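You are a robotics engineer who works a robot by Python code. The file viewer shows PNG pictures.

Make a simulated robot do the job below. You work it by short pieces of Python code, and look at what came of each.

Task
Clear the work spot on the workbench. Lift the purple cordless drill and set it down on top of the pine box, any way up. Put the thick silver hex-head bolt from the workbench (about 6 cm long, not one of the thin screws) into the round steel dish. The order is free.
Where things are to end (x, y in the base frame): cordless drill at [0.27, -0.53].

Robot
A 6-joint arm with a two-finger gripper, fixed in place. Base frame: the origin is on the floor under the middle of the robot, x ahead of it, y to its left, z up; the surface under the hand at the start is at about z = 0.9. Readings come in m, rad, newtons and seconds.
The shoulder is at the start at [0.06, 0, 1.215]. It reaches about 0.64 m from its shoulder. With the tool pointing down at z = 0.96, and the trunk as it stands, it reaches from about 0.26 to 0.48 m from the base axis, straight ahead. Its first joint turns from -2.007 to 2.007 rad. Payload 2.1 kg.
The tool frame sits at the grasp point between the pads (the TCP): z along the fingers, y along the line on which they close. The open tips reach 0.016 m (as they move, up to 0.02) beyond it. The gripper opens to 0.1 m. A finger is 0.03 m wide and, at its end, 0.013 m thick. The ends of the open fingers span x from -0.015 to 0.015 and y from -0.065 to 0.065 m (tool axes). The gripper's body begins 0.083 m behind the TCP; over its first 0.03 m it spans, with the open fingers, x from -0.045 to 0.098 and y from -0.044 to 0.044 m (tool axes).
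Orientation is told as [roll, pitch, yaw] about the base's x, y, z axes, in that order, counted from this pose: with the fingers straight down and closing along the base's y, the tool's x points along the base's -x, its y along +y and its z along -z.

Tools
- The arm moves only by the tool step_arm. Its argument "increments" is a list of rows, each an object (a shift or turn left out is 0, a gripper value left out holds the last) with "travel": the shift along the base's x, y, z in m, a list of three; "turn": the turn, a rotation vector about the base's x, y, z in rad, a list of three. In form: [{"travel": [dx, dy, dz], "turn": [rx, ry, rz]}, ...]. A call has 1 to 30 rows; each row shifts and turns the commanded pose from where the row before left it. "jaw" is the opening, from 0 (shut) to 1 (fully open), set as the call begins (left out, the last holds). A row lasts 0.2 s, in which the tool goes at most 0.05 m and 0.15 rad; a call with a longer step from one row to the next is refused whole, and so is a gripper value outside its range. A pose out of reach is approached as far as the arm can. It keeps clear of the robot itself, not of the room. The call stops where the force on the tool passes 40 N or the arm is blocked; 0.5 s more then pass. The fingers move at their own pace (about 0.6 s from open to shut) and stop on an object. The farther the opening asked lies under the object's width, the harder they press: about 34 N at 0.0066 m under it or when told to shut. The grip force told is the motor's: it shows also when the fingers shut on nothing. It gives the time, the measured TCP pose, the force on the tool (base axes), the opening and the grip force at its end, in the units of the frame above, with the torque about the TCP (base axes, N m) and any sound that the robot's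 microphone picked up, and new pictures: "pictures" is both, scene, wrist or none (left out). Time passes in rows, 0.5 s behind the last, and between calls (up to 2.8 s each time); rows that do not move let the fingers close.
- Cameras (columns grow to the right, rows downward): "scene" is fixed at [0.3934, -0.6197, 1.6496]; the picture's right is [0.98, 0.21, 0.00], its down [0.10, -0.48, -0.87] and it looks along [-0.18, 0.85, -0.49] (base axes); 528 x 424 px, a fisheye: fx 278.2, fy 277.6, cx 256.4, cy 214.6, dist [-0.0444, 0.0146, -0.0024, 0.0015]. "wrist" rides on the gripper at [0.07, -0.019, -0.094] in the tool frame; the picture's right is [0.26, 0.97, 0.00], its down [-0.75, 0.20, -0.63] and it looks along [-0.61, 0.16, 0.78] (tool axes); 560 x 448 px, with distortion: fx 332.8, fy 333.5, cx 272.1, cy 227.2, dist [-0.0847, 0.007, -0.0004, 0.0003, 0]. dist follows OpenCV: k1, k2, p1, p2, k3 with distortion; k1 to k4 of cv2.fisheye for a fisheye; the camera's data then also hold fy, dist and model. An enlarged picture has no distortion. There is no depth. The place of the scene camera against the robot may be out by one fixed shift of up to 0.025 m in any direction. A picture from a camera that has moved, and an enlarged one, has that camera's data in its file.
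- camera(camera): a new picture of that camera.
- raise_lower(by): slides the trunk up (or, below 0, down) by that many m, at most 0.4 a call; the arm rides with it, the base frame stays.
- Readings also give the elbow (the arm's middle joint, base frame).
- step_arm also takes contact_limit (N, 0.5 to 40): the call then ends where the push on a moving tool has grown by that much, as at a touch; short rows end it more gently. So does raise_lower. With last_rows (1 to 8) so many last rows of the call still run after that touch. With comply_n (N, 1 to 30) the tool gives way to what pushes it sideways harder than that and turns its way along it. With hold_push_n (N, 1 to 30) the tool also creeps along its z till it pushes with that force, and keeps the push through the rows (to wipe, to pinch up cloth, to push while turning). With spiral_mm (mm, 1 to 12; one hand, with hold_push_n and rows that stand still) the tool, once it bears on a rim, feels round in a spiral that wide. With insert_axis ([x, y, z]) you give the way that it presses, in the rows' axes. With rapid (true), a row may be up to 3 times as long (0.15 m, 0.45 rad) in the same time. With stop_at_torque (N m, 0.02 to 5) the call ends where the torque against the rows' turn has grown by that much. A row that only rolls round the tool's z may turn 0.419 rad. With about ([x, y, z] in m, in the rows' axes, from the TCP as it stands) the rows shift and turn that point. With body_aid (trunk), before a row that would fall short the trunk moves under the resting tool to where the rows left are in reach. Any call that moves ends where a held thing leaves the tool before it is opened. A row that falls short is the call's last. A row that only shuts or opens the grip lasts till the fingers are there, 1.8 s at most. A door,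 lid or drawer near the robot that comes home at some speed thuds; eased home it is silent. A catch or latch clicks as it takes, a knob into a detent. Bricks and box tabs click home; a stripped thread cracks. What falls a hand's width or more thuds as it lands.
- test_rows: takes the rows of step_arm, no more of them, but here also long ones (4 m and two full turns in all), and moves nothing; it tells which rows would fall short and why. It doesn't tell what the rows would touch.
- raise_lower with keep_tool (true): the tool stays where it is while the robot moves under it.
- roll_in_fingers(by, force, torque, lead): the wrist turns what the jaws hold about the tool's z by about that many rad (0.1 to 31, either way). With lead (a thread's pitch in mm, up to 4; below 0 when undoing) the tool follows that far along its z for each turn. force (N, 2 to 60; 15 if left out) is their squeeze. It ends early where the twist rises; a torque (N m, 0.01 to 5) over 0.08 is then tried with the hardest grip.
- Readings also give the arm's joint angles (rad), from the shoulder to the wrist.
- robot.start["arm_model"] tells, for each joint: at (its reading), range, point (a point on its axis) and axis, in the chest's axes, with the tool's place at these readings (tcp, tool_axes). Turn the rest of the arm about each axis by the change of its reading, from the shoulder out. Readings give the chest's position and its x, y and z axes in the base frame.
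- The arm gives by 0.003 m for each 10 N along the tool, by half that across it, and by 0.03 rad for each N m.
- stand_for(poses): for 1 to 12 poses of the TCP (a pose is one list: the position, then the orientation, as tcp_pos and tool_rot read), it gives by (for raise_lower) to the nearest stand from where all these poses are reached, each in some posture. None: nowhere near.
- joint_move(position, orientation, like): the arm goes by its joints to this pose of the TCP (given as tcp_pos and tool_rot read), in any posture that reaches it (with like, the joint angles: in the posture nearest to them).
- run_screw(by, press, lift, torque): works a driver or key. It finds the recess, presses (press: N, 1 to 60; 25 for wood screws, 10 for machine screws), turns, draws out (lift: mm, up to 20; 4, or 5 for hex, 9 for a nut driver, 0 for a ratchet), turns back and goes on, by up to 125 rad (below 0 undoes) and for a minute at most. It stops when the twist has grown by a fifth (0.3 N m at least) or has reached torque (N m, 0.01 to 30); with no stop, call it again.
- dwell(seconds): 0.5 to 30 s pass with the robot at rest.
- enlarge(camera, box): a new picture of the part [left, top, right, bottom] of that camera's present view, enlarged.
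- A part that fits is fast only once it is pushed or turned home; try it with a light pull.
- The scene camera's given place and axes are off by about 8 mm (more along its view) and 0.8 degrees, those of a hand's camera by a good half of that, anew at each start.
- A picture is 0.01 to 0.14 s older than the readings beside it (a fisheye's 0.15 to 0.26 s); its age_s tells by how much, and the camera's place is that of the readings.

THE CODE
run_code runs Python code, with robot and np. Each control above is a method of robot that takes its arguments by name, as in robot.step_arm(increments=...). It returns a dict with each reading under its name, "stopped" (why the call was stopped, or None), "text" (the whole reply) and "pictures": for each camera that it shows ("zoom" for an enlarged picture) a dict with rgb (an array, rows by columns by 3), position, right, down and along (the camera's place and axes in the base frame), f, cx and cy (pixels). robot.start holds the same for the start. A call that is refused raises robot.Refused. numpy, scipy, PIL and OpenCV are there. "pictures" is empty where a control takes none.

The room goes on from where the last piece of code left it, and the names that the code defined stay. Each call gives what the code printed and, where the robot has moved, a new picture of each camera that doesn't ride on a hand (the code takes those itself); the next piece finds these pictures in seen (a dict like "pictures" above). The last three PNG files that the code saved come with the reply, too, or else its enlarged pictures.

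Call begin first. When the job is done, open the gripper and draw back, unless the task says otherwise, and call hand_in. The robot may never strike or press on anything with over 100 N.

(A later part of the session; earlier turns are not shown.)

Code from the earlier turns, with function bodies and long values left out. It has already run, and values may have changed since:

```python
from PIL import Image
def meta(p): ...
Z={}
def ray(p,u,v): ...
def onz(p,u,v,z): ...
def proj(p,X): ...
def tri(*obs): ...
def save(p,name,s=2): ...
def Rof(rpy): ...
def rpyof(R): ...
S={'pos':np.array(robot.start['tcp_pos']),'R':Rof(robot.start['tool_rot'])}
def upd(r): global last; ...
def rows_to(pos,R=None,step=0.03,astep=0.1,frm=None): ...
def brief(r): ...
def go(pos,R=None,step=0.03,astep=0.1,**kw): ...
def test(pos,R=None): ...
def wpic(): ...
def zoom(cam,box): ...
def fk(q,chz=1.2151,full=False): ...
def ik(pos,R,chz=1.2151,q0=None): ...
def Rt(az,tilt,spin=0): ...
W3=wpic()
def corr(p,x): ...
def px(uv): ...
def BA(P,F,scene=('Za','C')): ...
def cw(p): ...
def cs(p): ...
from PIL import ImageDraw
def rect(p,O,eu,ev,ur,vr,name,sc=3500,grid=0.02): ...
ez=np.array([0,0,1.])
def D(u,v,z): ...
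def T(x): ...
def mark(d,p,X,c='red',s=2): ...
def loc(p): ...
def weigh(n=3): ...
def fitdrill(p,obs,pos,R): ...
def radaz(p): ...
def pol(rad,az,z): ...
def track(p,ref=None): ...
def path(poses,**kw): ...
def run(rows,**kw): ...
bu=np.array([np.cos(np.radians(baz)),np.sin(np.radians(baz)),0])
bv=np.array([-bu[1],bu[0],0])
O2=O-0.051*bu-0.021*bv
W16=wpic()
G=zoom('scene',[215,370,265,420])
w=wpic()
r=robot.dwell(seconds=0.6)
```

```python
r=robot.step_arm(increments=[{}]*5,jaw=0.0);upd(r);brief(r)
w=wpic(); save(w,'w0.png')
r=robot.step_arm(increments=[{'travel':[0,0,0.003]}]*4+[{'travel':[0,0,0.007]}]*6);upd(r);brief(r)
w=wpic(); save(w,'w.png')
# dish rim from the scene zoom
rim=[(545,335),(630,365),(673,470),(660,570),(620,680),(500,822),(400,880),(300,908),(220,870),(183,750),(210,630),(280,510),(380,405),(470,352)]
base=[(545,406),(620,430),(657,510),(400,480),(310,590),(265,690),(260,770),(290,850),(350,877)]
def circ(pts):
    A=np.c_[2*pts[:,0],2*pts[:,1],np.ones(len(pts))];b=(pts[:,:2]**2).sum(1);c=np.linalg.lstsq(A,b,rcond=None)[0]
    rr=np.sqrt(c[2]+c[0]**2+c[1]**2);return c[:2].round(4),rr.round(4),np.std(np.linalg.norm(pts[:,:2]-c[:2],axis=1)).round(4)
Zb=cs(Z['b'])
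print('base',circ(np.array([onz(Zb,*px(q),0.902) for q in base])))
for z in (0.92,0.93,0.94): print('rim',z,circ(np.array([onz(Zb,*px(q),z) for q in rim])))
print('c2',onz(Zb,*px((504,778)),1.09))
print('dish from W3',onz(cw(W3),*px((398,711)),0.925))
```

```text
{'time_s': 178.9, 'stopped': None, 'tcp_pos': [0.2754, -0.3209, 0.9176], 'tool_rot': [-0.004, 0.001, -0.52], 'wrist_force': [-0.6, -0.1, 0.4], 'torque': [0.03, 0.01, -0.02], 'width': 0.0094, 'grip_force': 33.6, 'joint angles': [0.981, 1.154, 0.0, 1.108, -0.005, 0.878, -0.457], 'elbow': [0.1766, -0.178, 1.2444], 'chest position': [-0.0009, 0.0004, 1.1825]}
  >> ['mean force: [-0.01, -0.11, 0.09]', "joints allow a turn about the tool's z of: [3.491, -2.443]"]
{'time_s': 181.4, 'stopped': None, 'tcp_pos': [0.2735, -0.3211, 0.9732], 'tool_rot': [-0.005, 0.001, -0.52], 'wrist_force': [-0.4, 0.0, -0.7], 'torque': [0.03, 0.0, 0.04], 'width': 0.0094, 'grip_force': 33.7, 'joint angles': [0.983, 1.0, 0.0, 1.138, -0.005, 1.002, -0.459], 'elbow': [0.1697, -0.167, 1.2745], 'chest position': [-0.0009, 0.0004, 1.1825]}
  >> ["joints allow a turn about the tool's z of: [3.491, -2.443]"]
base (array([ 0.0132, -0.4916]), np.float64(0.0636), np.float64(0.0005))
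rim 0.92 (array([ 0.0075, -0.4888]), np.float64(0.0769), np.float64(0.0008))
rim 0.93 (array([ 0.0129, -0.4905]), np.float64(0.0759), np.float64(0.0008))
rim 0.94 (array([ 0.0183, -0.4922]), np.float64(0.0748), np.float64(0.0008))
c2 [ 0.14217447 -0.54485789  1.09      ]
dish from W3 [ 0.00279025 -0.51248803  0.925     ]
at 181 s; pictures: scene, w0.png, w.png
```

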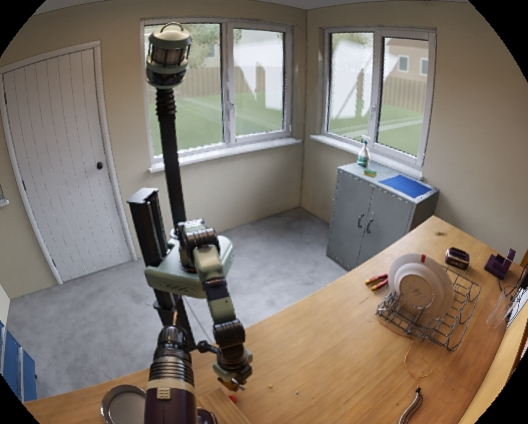

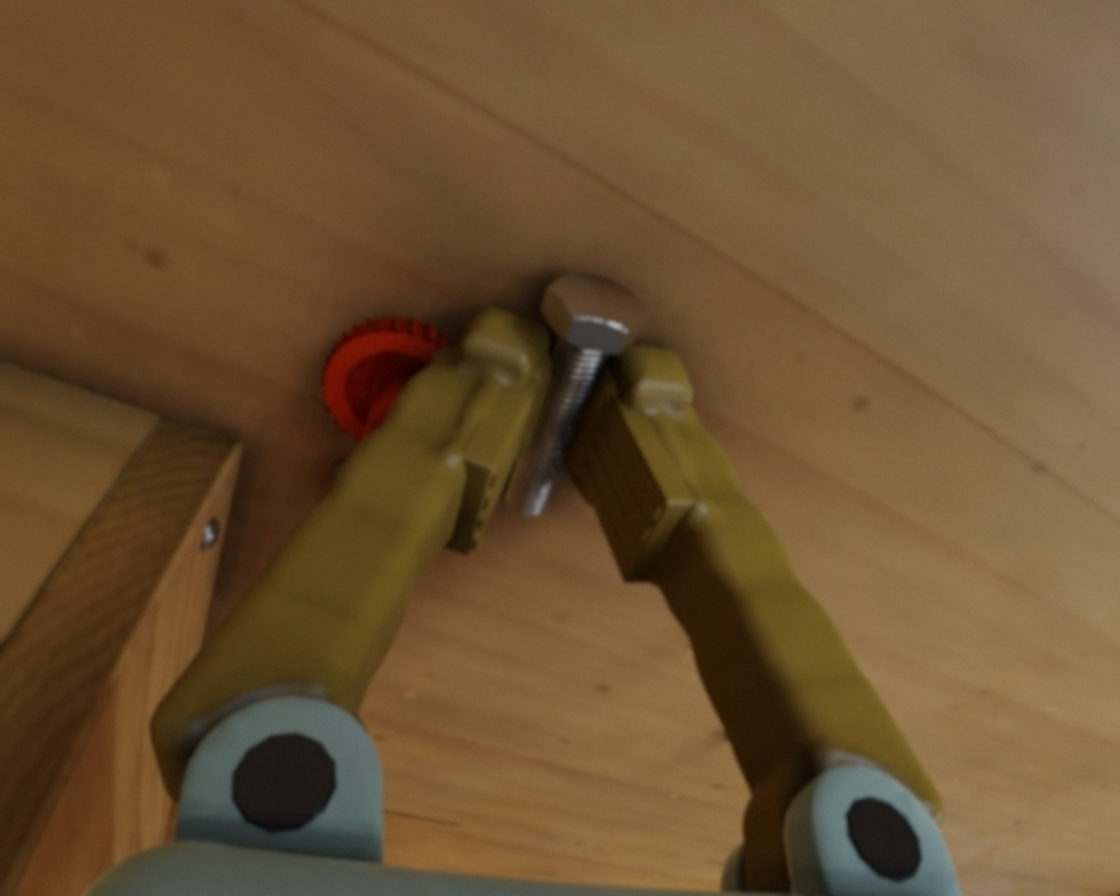

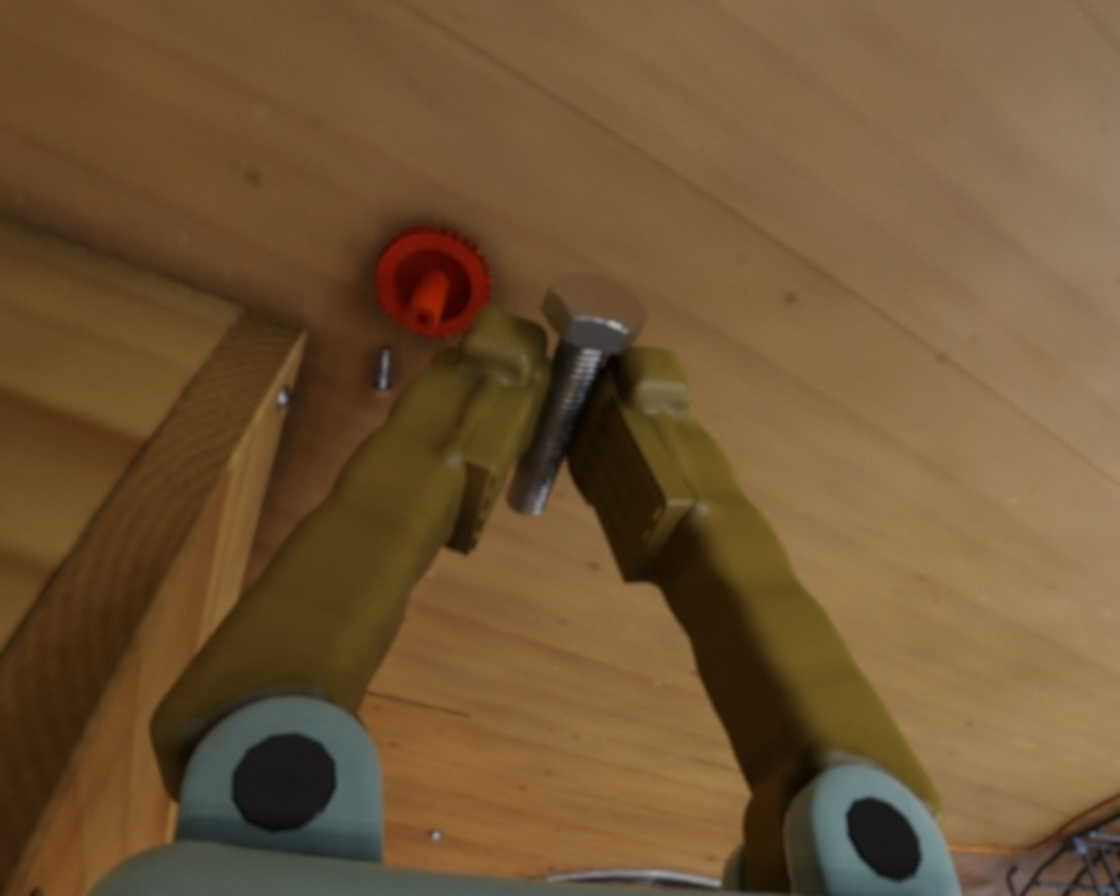

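```python
poses=[(pol(0.35,-55,0.985),Rt(-45,0,0))]+[(pol(0.35+0.02*i/9,a,0.985),Rt(a+10*(1-i/9),0,0)) for i,a in enumerate(np.linspace(-59,-96,10))]
rows=path(poses,step=0.02,astep=0.08);print(len(rows),robot.test_rows(increments=rows[:30])['text'])
r=run(rows)
go(pol(0.43,-96,0.99),Rt(-96,12,0),step=0.012,astep=0.04)
W17=wpic(); save(W17,'w.png')
rect(cw(W17),[0,0,0.93],[1,0,0],[0,1,0],(-0.12,0.14),(-0.62,-0.38),'r.png',sc=3500,grid=0.02)
```

```text
24 every row is in reach
{'time_s': 186.6, 'stopped': None, 'tcp_pos': [0.0214, -0.3697, 0.9857], 'tool_rot': [0.003, 0.002, -1.672], 'wrist_force': [-0.2, -0.1, -1.2], 'torque': [0.01, 0.01, -0.03], 'width': 0.0094, 'grip_force': 33.5, 'joint angles': [1.676, 0.895, 0.0, 1.286, 0.002, 0.96, -0.003], 'elbow': [0.0398, -0.1884, 1.2958], 'chest position': [-0.0012, 0.0003, 1.1825]}
  >> ["joints allow a turn about the tool's z of: [2.967, -2.967]"]
{'time_s': 188.2, 'stopped': None, 'tcp_pos': [0.0146, -0.4271, 0.99], 'tool_rot': [0.0, -0.213, -1.679], 'wrist_force': [0.2, 0.1, -0.3], 'torque': [0.02, 0.02, 0.03], 'width': 0.0094, 'grip_force': 33.7, 'joint angles': [1.674, 0.958, 0.0, 1.162, -0.003, 0.808, 0.009], 'elbow': [0.0372, -0.1943, 1.284], 'chest position': [-0.001, 0.0002, 1.1825]}
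  >> ["joints allow a turn about the tool's z of: [2.967, -2.967]"]
at 188 s; pictures: scene, w.png, r.png
```

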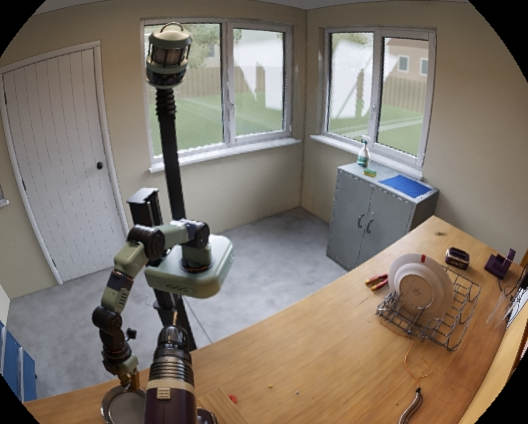

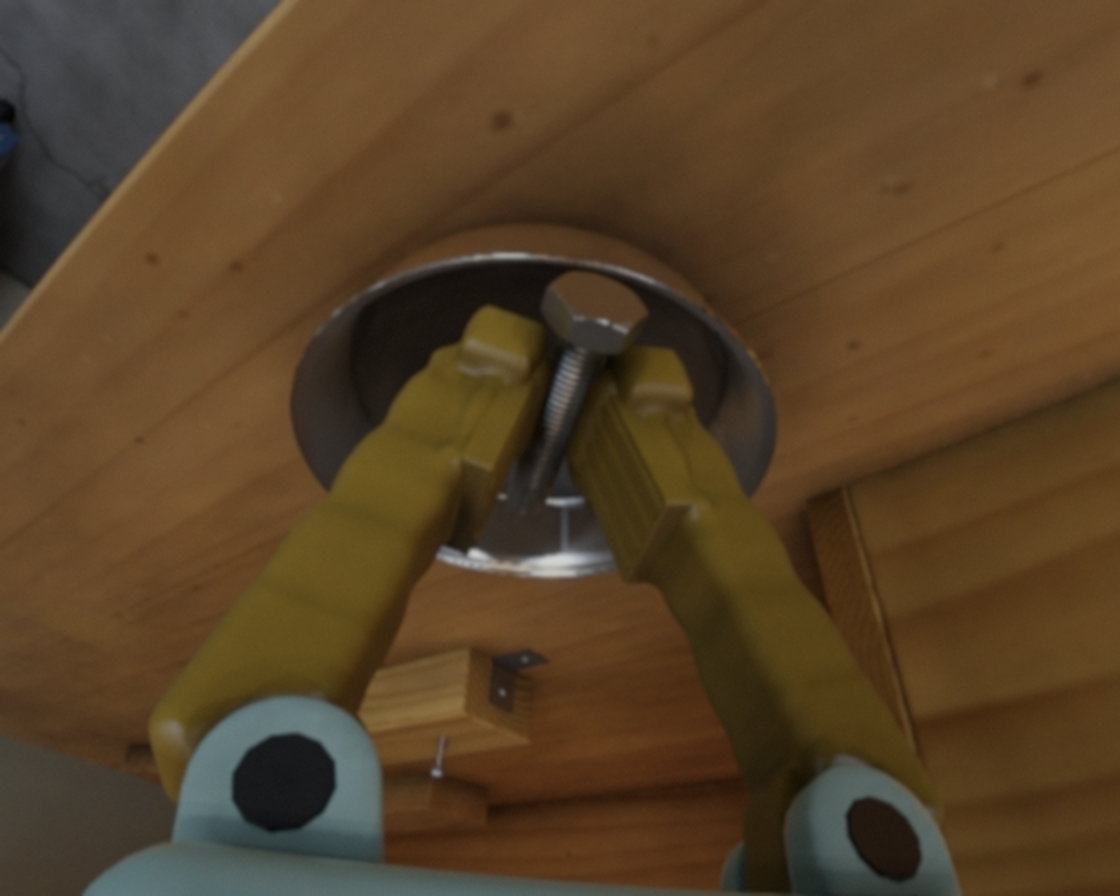

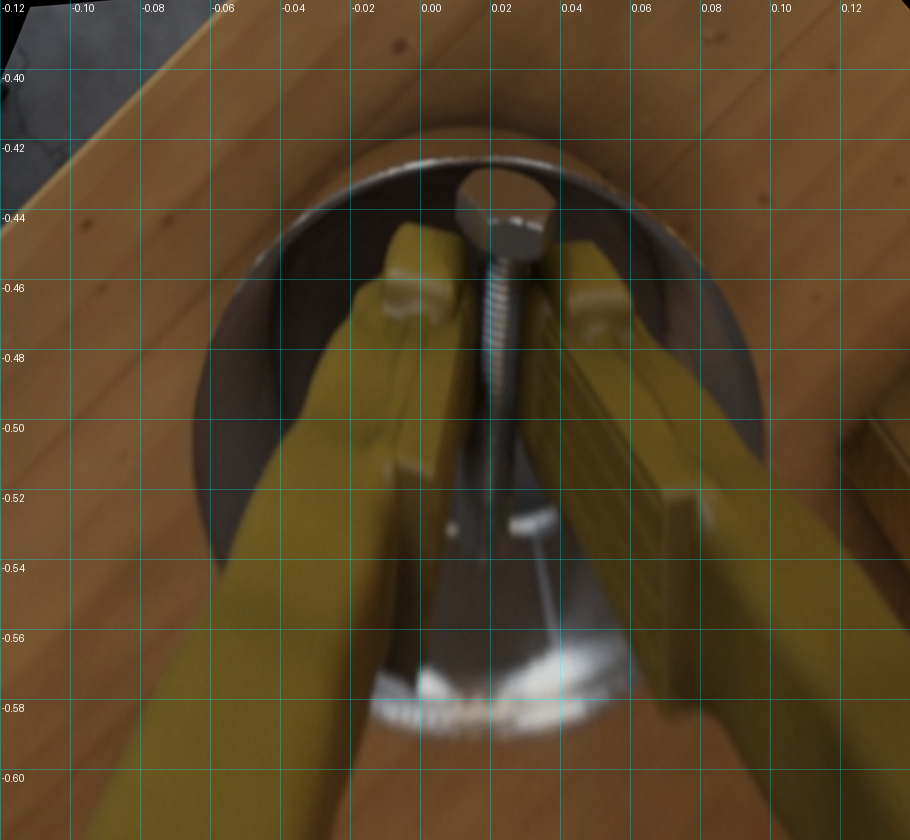

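```python
Rd=Rt(-95,19,0)
print(ik(pol(0.482,-95,0.98),Rd,1.1825),ik(pol(0.482,-95,0.925),Rd,1.1825))
go(pol(0.482,-95,0.985),Rd,step=0.01,astep=0.03)
go(pol(0.482,-95,0.938),Rd,step=0.005,contact_limit=3)
r=robot.step_arm(increments=[{'travel':[0,0,-0.0008]}]*18,contact_limit=2.5);upd(r);brief(r)
w=wpic(); save(w,'w.png')
G=zoom('scene',[90,370,165,424]); save(G,'g.png')
```

```text
(array([ 1.658,  1.173,  0.   ,  0.8  ,  0.   ,  0.836, -0.   ]), 0.0) (array([ 1.658,  1.334,  0.   ,  0.742,  0.   ,  0.733, -0.   ]), 0.0)
{'time_s': 189.7, 'stopped': None, 'tcp_pos': [0.0172, -0.4803, 0.9839], 'tool_rot': [-0.002, -0.327, -1.654], 'wrist_force': [-0.8, 0.6, -0.3], 'torque': [0.02, -0.04, 0.0], 'width': 0.0094, 'grip_force': 33.6, 'joint angles': [1.66, 1.164, 0.0, 0.805, 0.002, 0.846, -0.005], 'elbow': [0.0423, -0.2115, 1.2445], 'chest position': [-0.001, 0.0001, 1.1825]}
  >> ["joints allow a turn about the tool's z of: [2.967, -2.967]"]
{'time_s': 192.5, 'stopped': "stopped in row 10: the force on the tool changed by as much as was asked; the commanded pose now lies on the row's line, as far along as the tool got", 'tcp_pos': [0.0189, -0.48, 0.9407], 'tool_rot': [0.0, -0.336, -1.666], 'wrist_force': [0.5, 0.1, -0.1], 'torque': [0.01, 0.0, -0.02], 'width': 0.0094, 'grip_force': 33.9, 'joint angles': [1.655, 1.269, 0.0, 0.805, -0.002, 0.731, 0.012], 'elbow': [0.0393, -0.2161, 1.2192], 'chest position': [-0.001, 0.0004, 1.1824]}
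  >> ["joints allow a turn about the tool's z of: [2.967, -2.967]", "stopped in row 10: the force on the tool changed by as much as was asked; the commanded pose now lies on the row's line, as far along as the tool got"]
{'time_s': 193.6, 'stopped': "stopped in row 3: the force on the tool changed by as much as was asked; the commanded pose now lies on the row's line, as far along as the tool got", 'tcp_pos': [0.0206, -0.4786, 0.9412], 'tool_rot': [0.0, -0.336, -1.666], 'wrist_force': [0.1, -0.5, 1.1], 'torque': [0.06, 0.02, 0.01], 'width': 0.0094, 'grip_force': 33.8, 'joint angles': [1.655, 1.264, 0.0, 0.815, -0.002, 0.726, 0.01], 'elbow': [0.0406, -0.2171, 1.2195], 'chest position': [-0.001, 0.0004, 1.1824]}
  >> ["joints allow a turn about the tool's z of: [2.967, -2.967]", "stopped in row 3: the force on the tool changed by as much as was asked; the commanded pose now lies on the row's line, as far along as the tool got"]
at 194 s; pictures: scene, w.png, g.png
```

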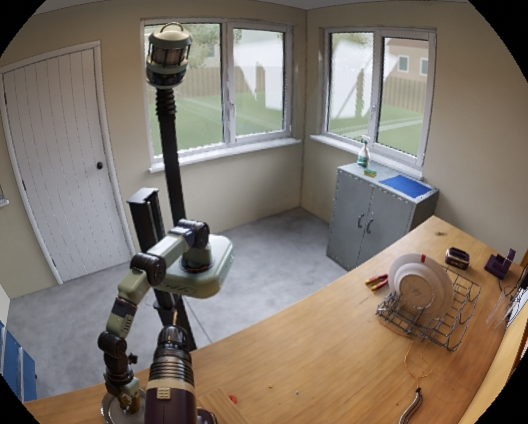

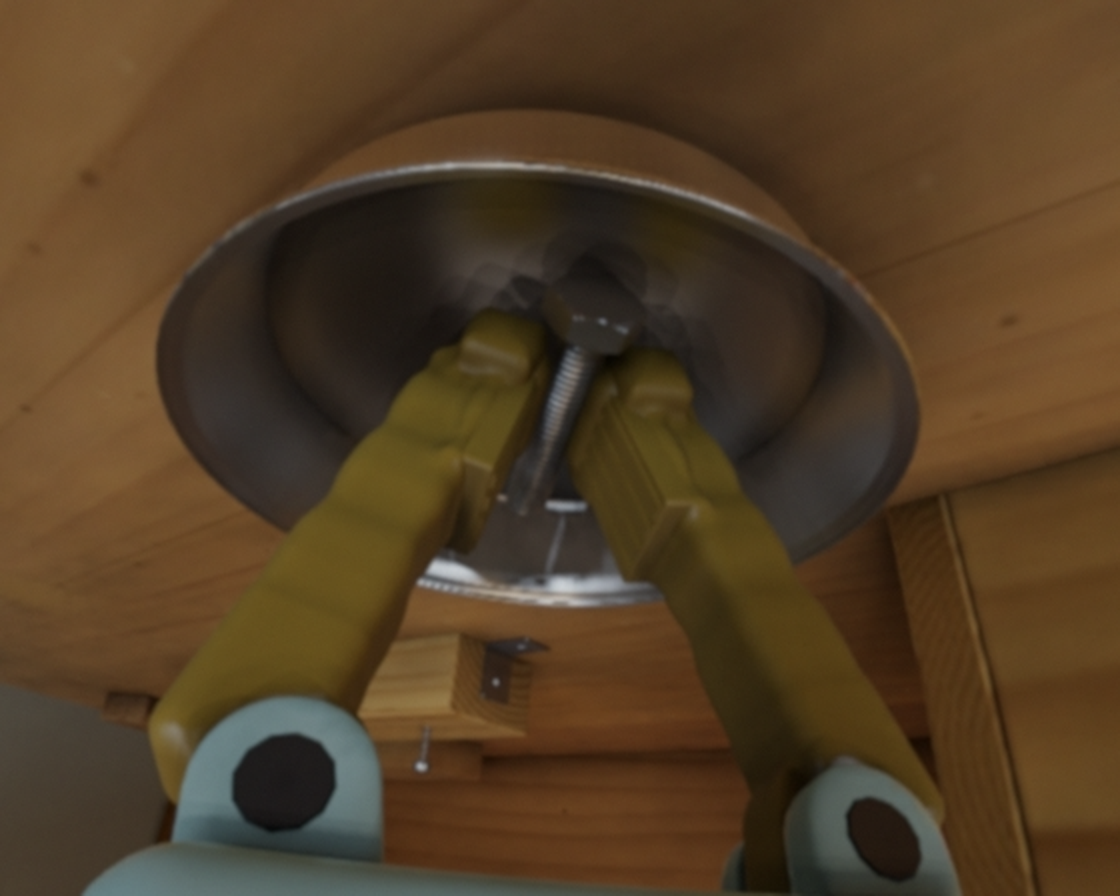

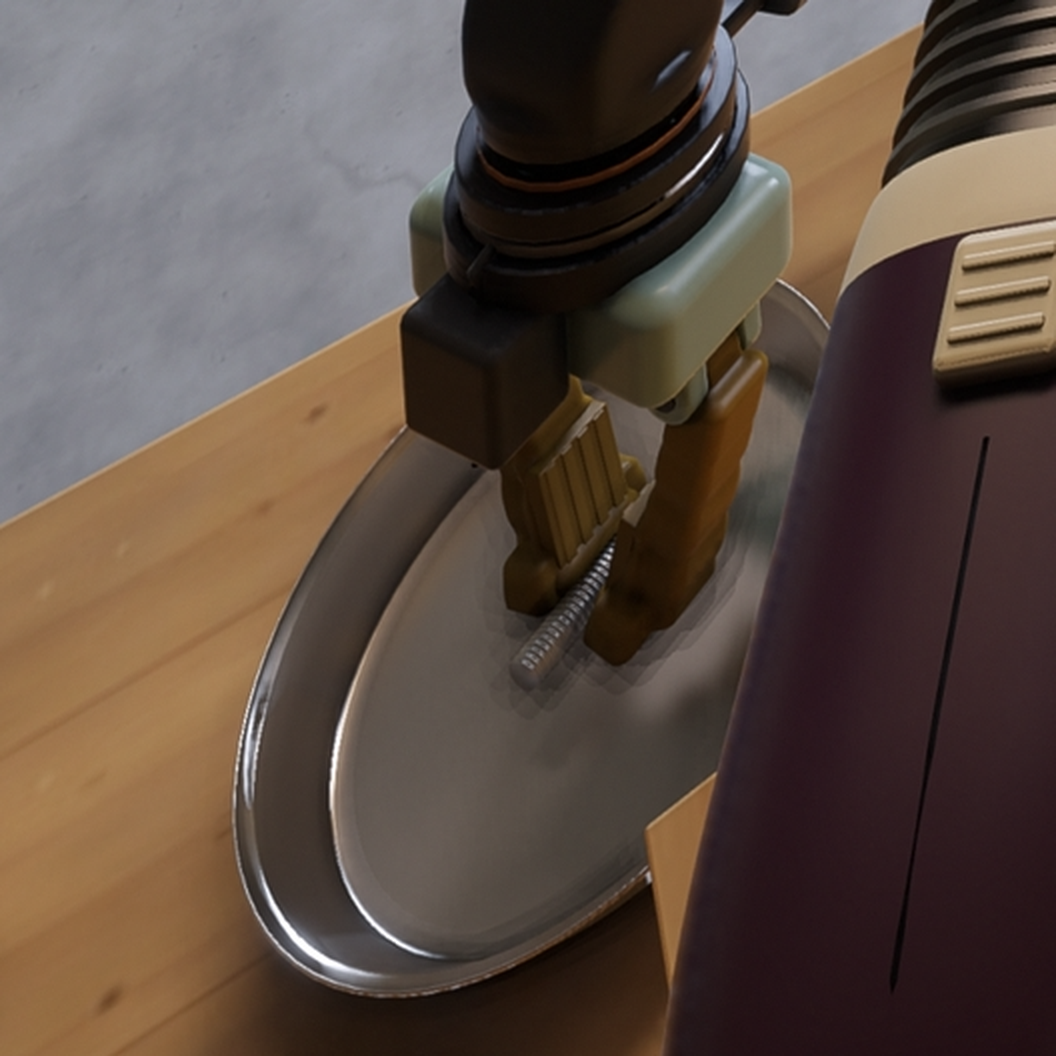

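```python
r=robot.step_arm(increments=[{}]*4,jaw=0.17);upd(r);brief(r)
r=robot.step_arm(increments=[{}]*4,jaw=0.4);upd(r);brief(r)
r=robot.step_arm(increments=[{'travel':[0,0,0.004]}]*4+[{'travel':[0,0,0.008]}]*5);upd(r);brief(r)
go(pol(0.42,-96,1.01),Rt(-96,8,0),step=0.012,astep=0.04,jaw=1.0)
w=wpic(); save(w,'w.png')
G=zoom('scene',[90,370,165,424]); save(G,'g.png')
```

```text
{'time_s': 195.2, 'stopped': None, 'tcp_pos': [0.0206, -0.4786, 0.9412], 'tool_rot': [0.0, -0.336, -1.666], 'wrist_force': [-0.2, 0.4, 0.6], 'torque': [0.01, -0.02, 0.03], 'width': 0.0168, 'grip_force': 0.0, 'joint angles': [1.655, 1.264, 0.0, 0.817, -0.002, 0.726, 0.01], 'elbow': [0.0406, -0.2171, 1.2195], 'chest position': [-0.001, 0.0003, 1.1825]}
  >> ['mean force: [0.03, -0.18, 0.03]', "joints allow a turn about the tool's z of: [2.967, -2.967]"]
{'time_s': 196.8, 'stopped': None, 'tcp_pos': [0.0205, -0.4787, 0.9411], 'tool_rot': [0.0, -0.336, -1.666], 'wrist_force': [-0.9, 0.8, 0.5], 'torque': [0.03, 0.0, 0.0], 'width': 0.04, 'grip_force': 0.1, 'joint angles': [1.655, 1.265, 0.0, 0.815, -0.002, 0.726, 0.01], 'elbow': [0.0406, -0.2171, 1.2195], 'chest position': [-0.001, 0.0003, 1.1825]}
  >> ['mean force: [-0.04, -0.13, -0.07]', "joints allow a turn about the tool's z of: [2.967, -2.967]"]
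{'time_s': 199.1, 'stopped': None, 'tcp_pos': [0.0193, -0.4779, 0.9985], 'tool_rot': [0.001, -0.334, -1.663], 'wrist_force': [-0.2, -0.6, 0.0], 'torque': [-0.02, -0.01, 0.0], 'width': 0.04, 'grip_force': 0.0, 'joint angles': [1.653, 1.119, 0.0, 0.826, -0.003, 0.862, 0.012], 'elbow': [0.0421, -0.2075, 1.253], 'chest position': [-0.0009, 0.0003, 1.1825]}
  >> ["joints allow a turn about the tool's z of: [2.967, -2.967]"]
{'time_s': 200.6, 'stopped': None, 'tcp_pos': [0.0171, -0.4194, 1.0076], 'tool_rot': [0.003, -0.141, -1.673], 'wrist_force': [-0.2, 0.6, 0.7], 'torque': [0.01, -0.03, 0.0], 'width': 0.0994, 'grip_force': 0.0, 'joint angles': [1.676, 0.955, 0.0, 1.052, 0.005, 0.993, -0.007], 'elbow': [0.0398, -0.194, 1.2844], 'chest position': [-0.001, 0.0004, 1.1825]}
  >> ["joints allow a turn about the tool's z of: [2.967, -2.967]"]
at 201 s; pictures: scene, w.png, g.png
```

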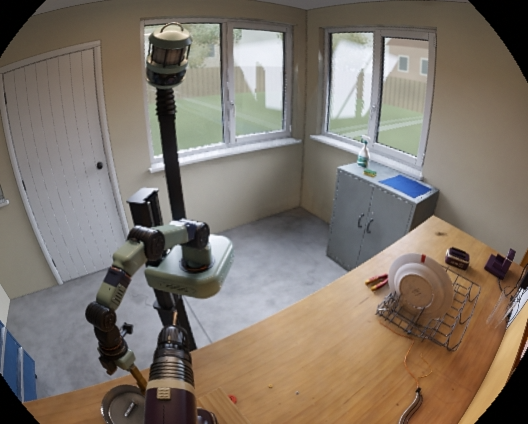

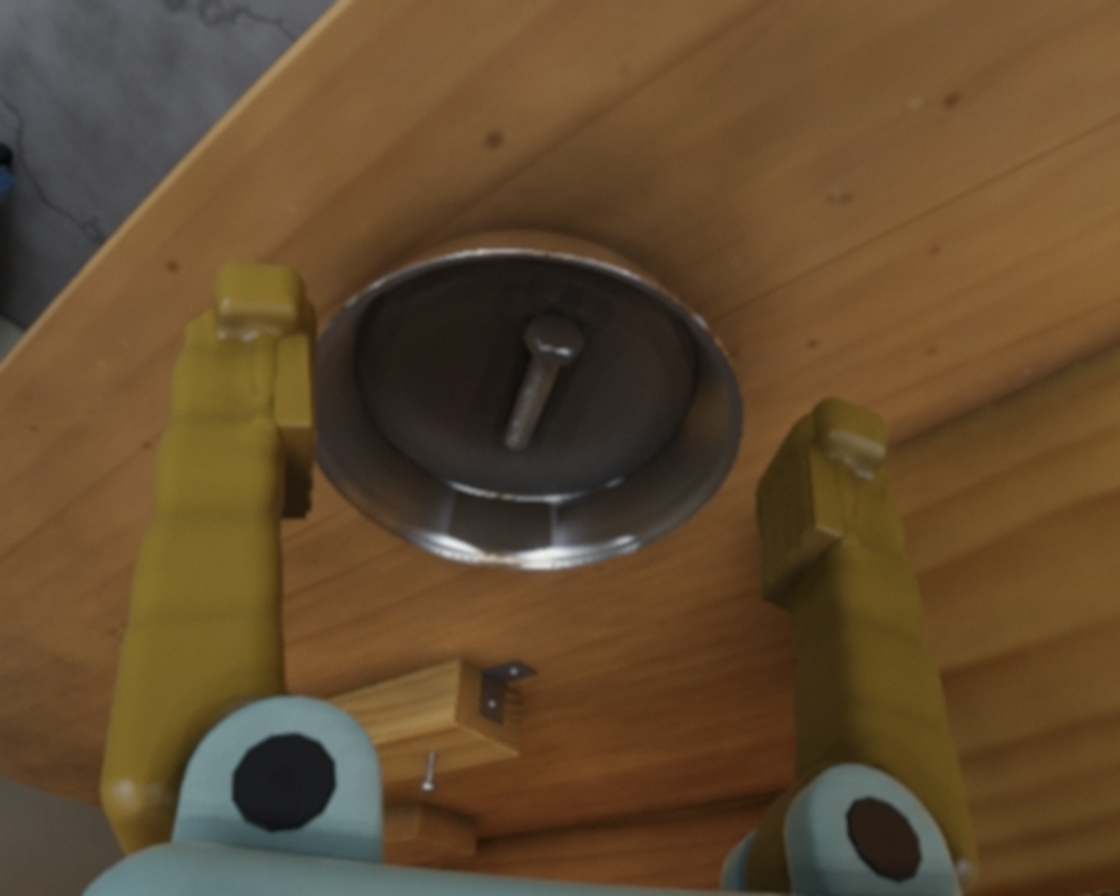

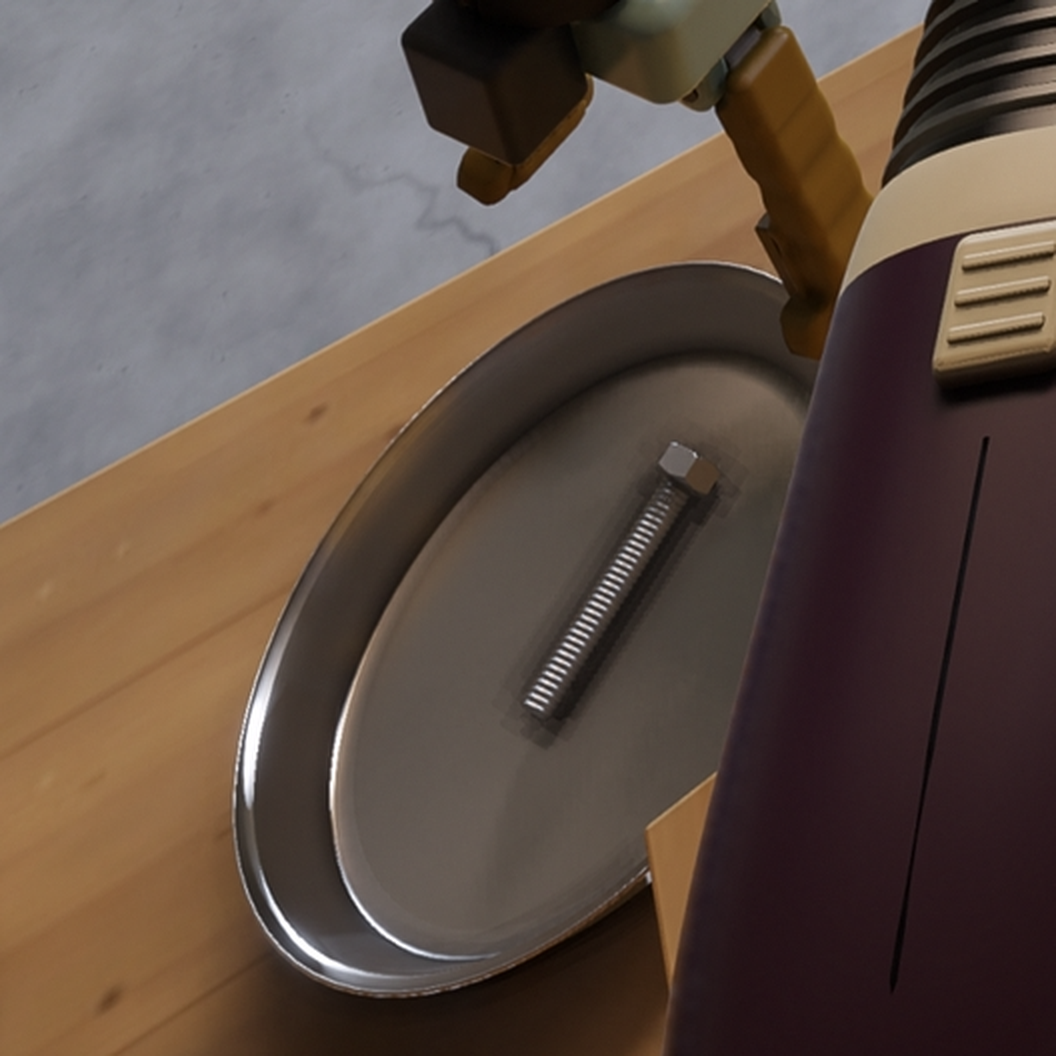

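```python
go(pol(0.29,-98,1.06),Rt(-98,0,0),step=0.02,astep=0.05)
r=robot.raise_lower(by=0.13);upd(r);brief(r)
test(pol(0.28,-95,1.24),Rt(-65,22,0))
go(pol(0.28,-95,1.24),Rt(-65,22,0),step=0.015,astep=0.06)
robot.dwell(seconds=3)
W18=wpic()
im=Image.fromarray(W18['rgb']).resize((1120,896),Image.LANCZOS);d=ImageDraw.Draw(im)
for z in (1.09,1.15,1.2,1.25,1.3): mark(d,cw(W18),[0.27,-0.53,z],'lime')
im.save('w.png')
G=zoom('scene',[60,250,330,424]); save(G,'g.png')
Cn=zoom('scene',[0,250,528,424]); save(Cn,'c.png')
```

```text
{'time_s': 202.8, 'stopped': None, 'tcp_pos': [0.0187, -0.2873, 1.0619], 'tool_rot': [-0.004, 0.0, -1.714], 'wrist_force': [0.4, 0.4, 0.2], 'torque': [0.01, 0.0, 0.01], 'width': 0.0994, 'grip_force': 0.0, 'joint angles': [1.71, 0.377, 0.0, 1.813, -0.005, 0.951, 0.007], 'elbow': [0.0476, -0.1081, 1.378], 'chest position': [-0.0009, 0.0002, 1.1825]}
  >> ["joints allow a turn about the tool's z of: [2.967, -2.967]"]
{'time_s': 204.9, 'stopped': None, 'tcp_pos': [0.0193, -0.2867, 1.1914], 'tool_rot': [-0.004, 0.002, -1.714], 'wrist_force': [0.5, 0.8, 0.3], 'torque': [-0.03, 0.01, 0.01], 'width': 0.0994, 'grip_force': 0.1, 'joint angles': [1.71, 0.379, 0.0, 1.812, -0.005, 0.953, 0.005], 'elbow': [0.0457, -0.1076, 1.5062], 'chest position': [0.0007, -0.0003, 1.3127]}
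every row is in reach
{'time_s': 207.7, 'stopped': None, 'tcp_pos': [0.035, -0.2801, 1.2407], 'tool_rot': [-0.003, -0.39, -1.131], 'wrist_force': [0.2, 0.4, -0.3], 'torque': [-0.01, -0.01, 0.0], 'width': 0.0994, 'grip_force': 0.1, 'joint angles': [1.854, -0.005, 0.0, 2.166, 0.387, 0.717, -0.983], 'elbow': [0.053, -0.0248, 1.5329], 'chest position': [0.0008, 0.0001, 1.3127]}
  >> ["joints allow a turn about the tool's z of: [4.014, -1.92]"]
at 211 s; pictures: scene, w.png, g.png, c.png
```

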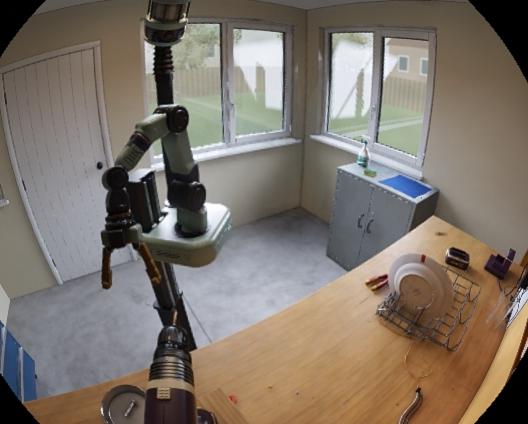

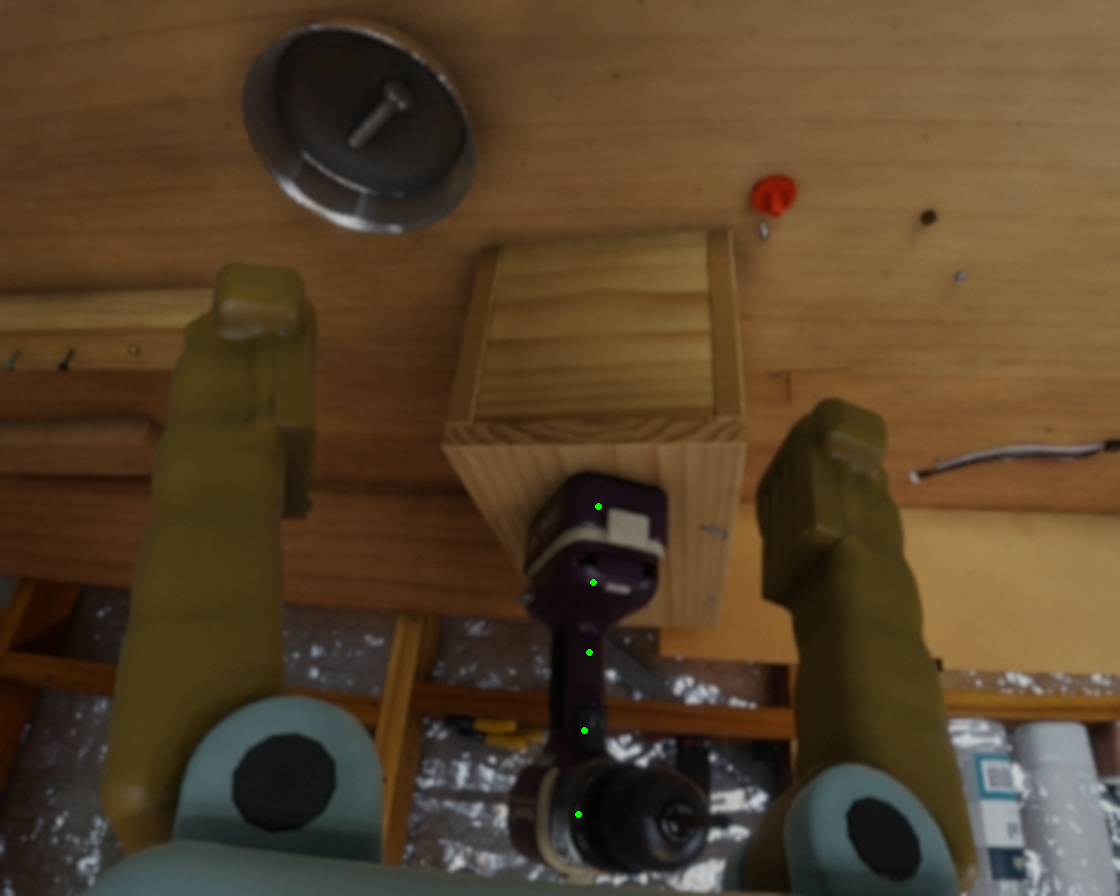

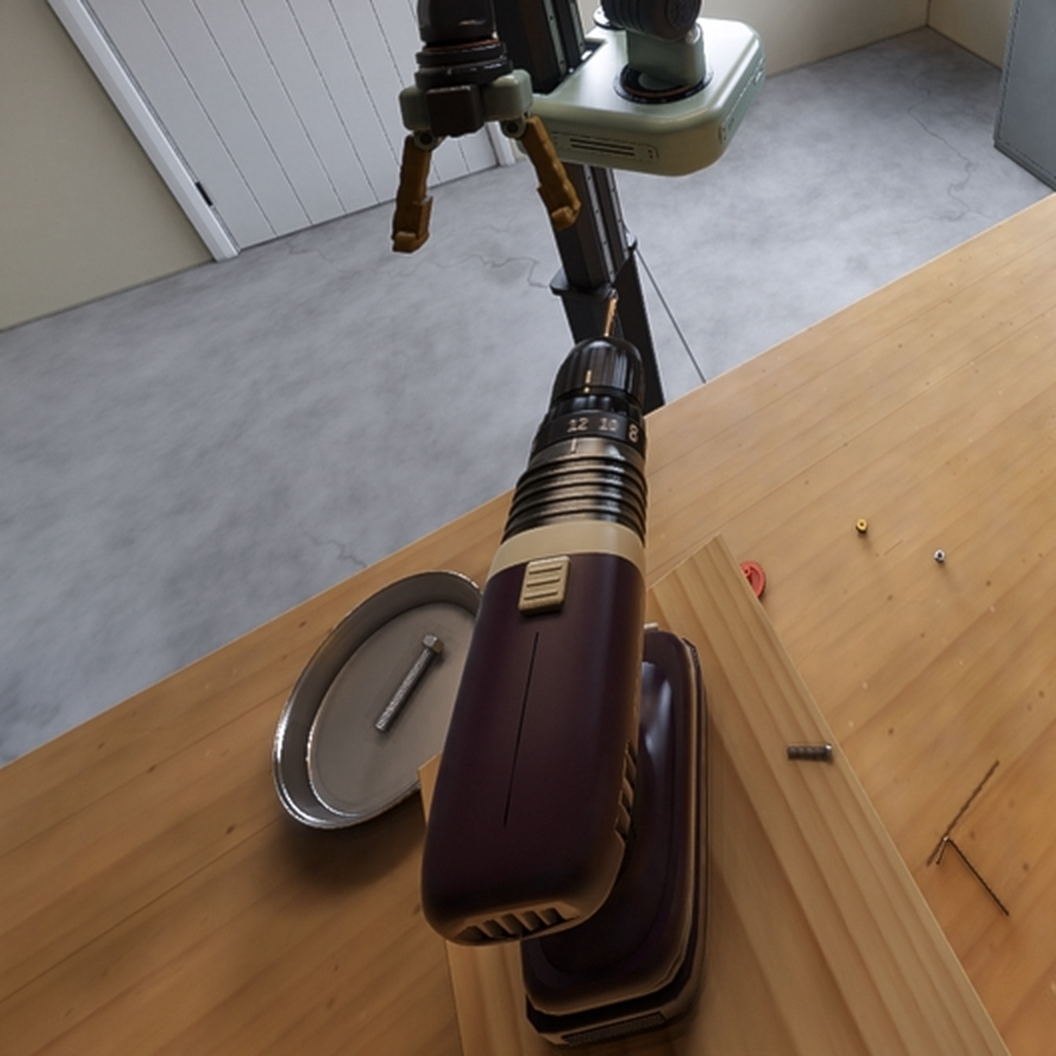

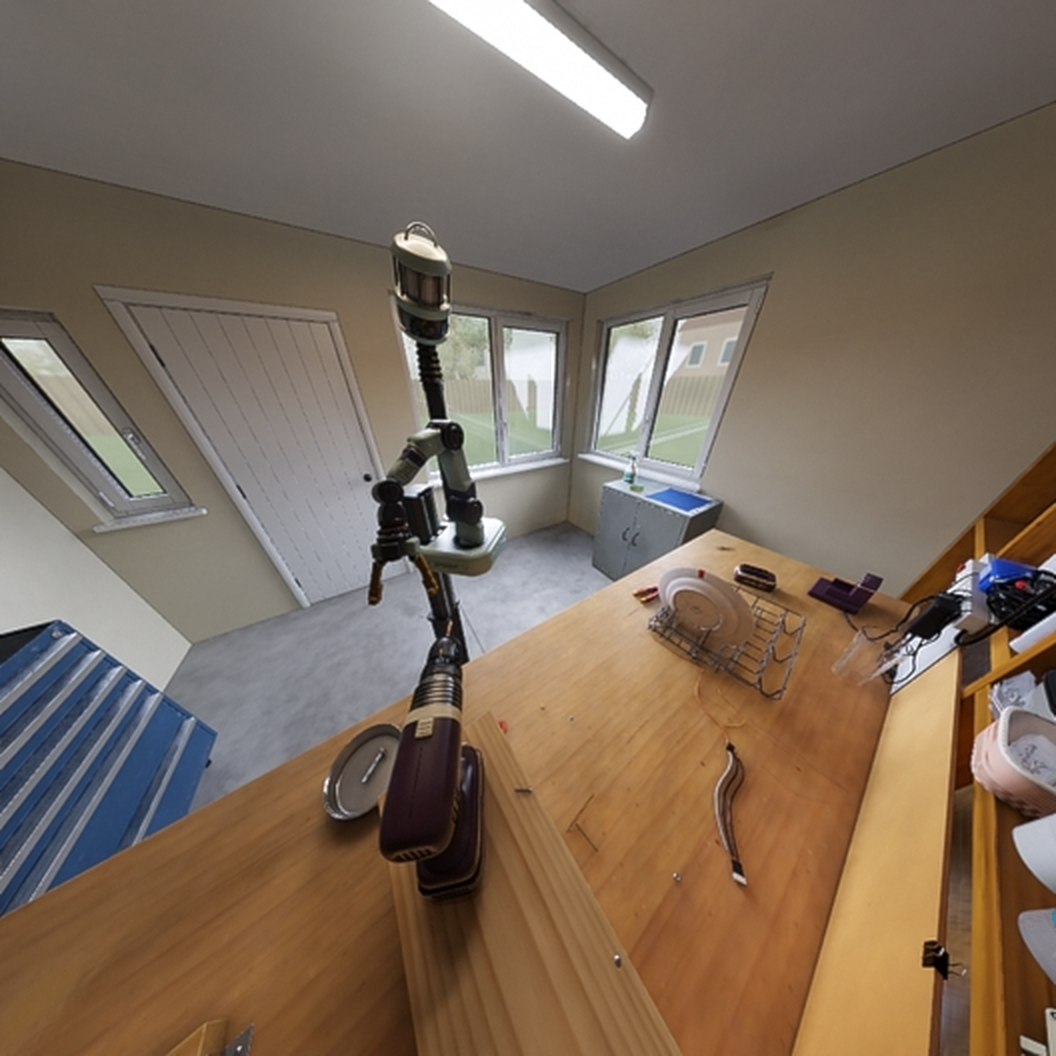

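Request:
hand_in()

```text
Handed in.
```

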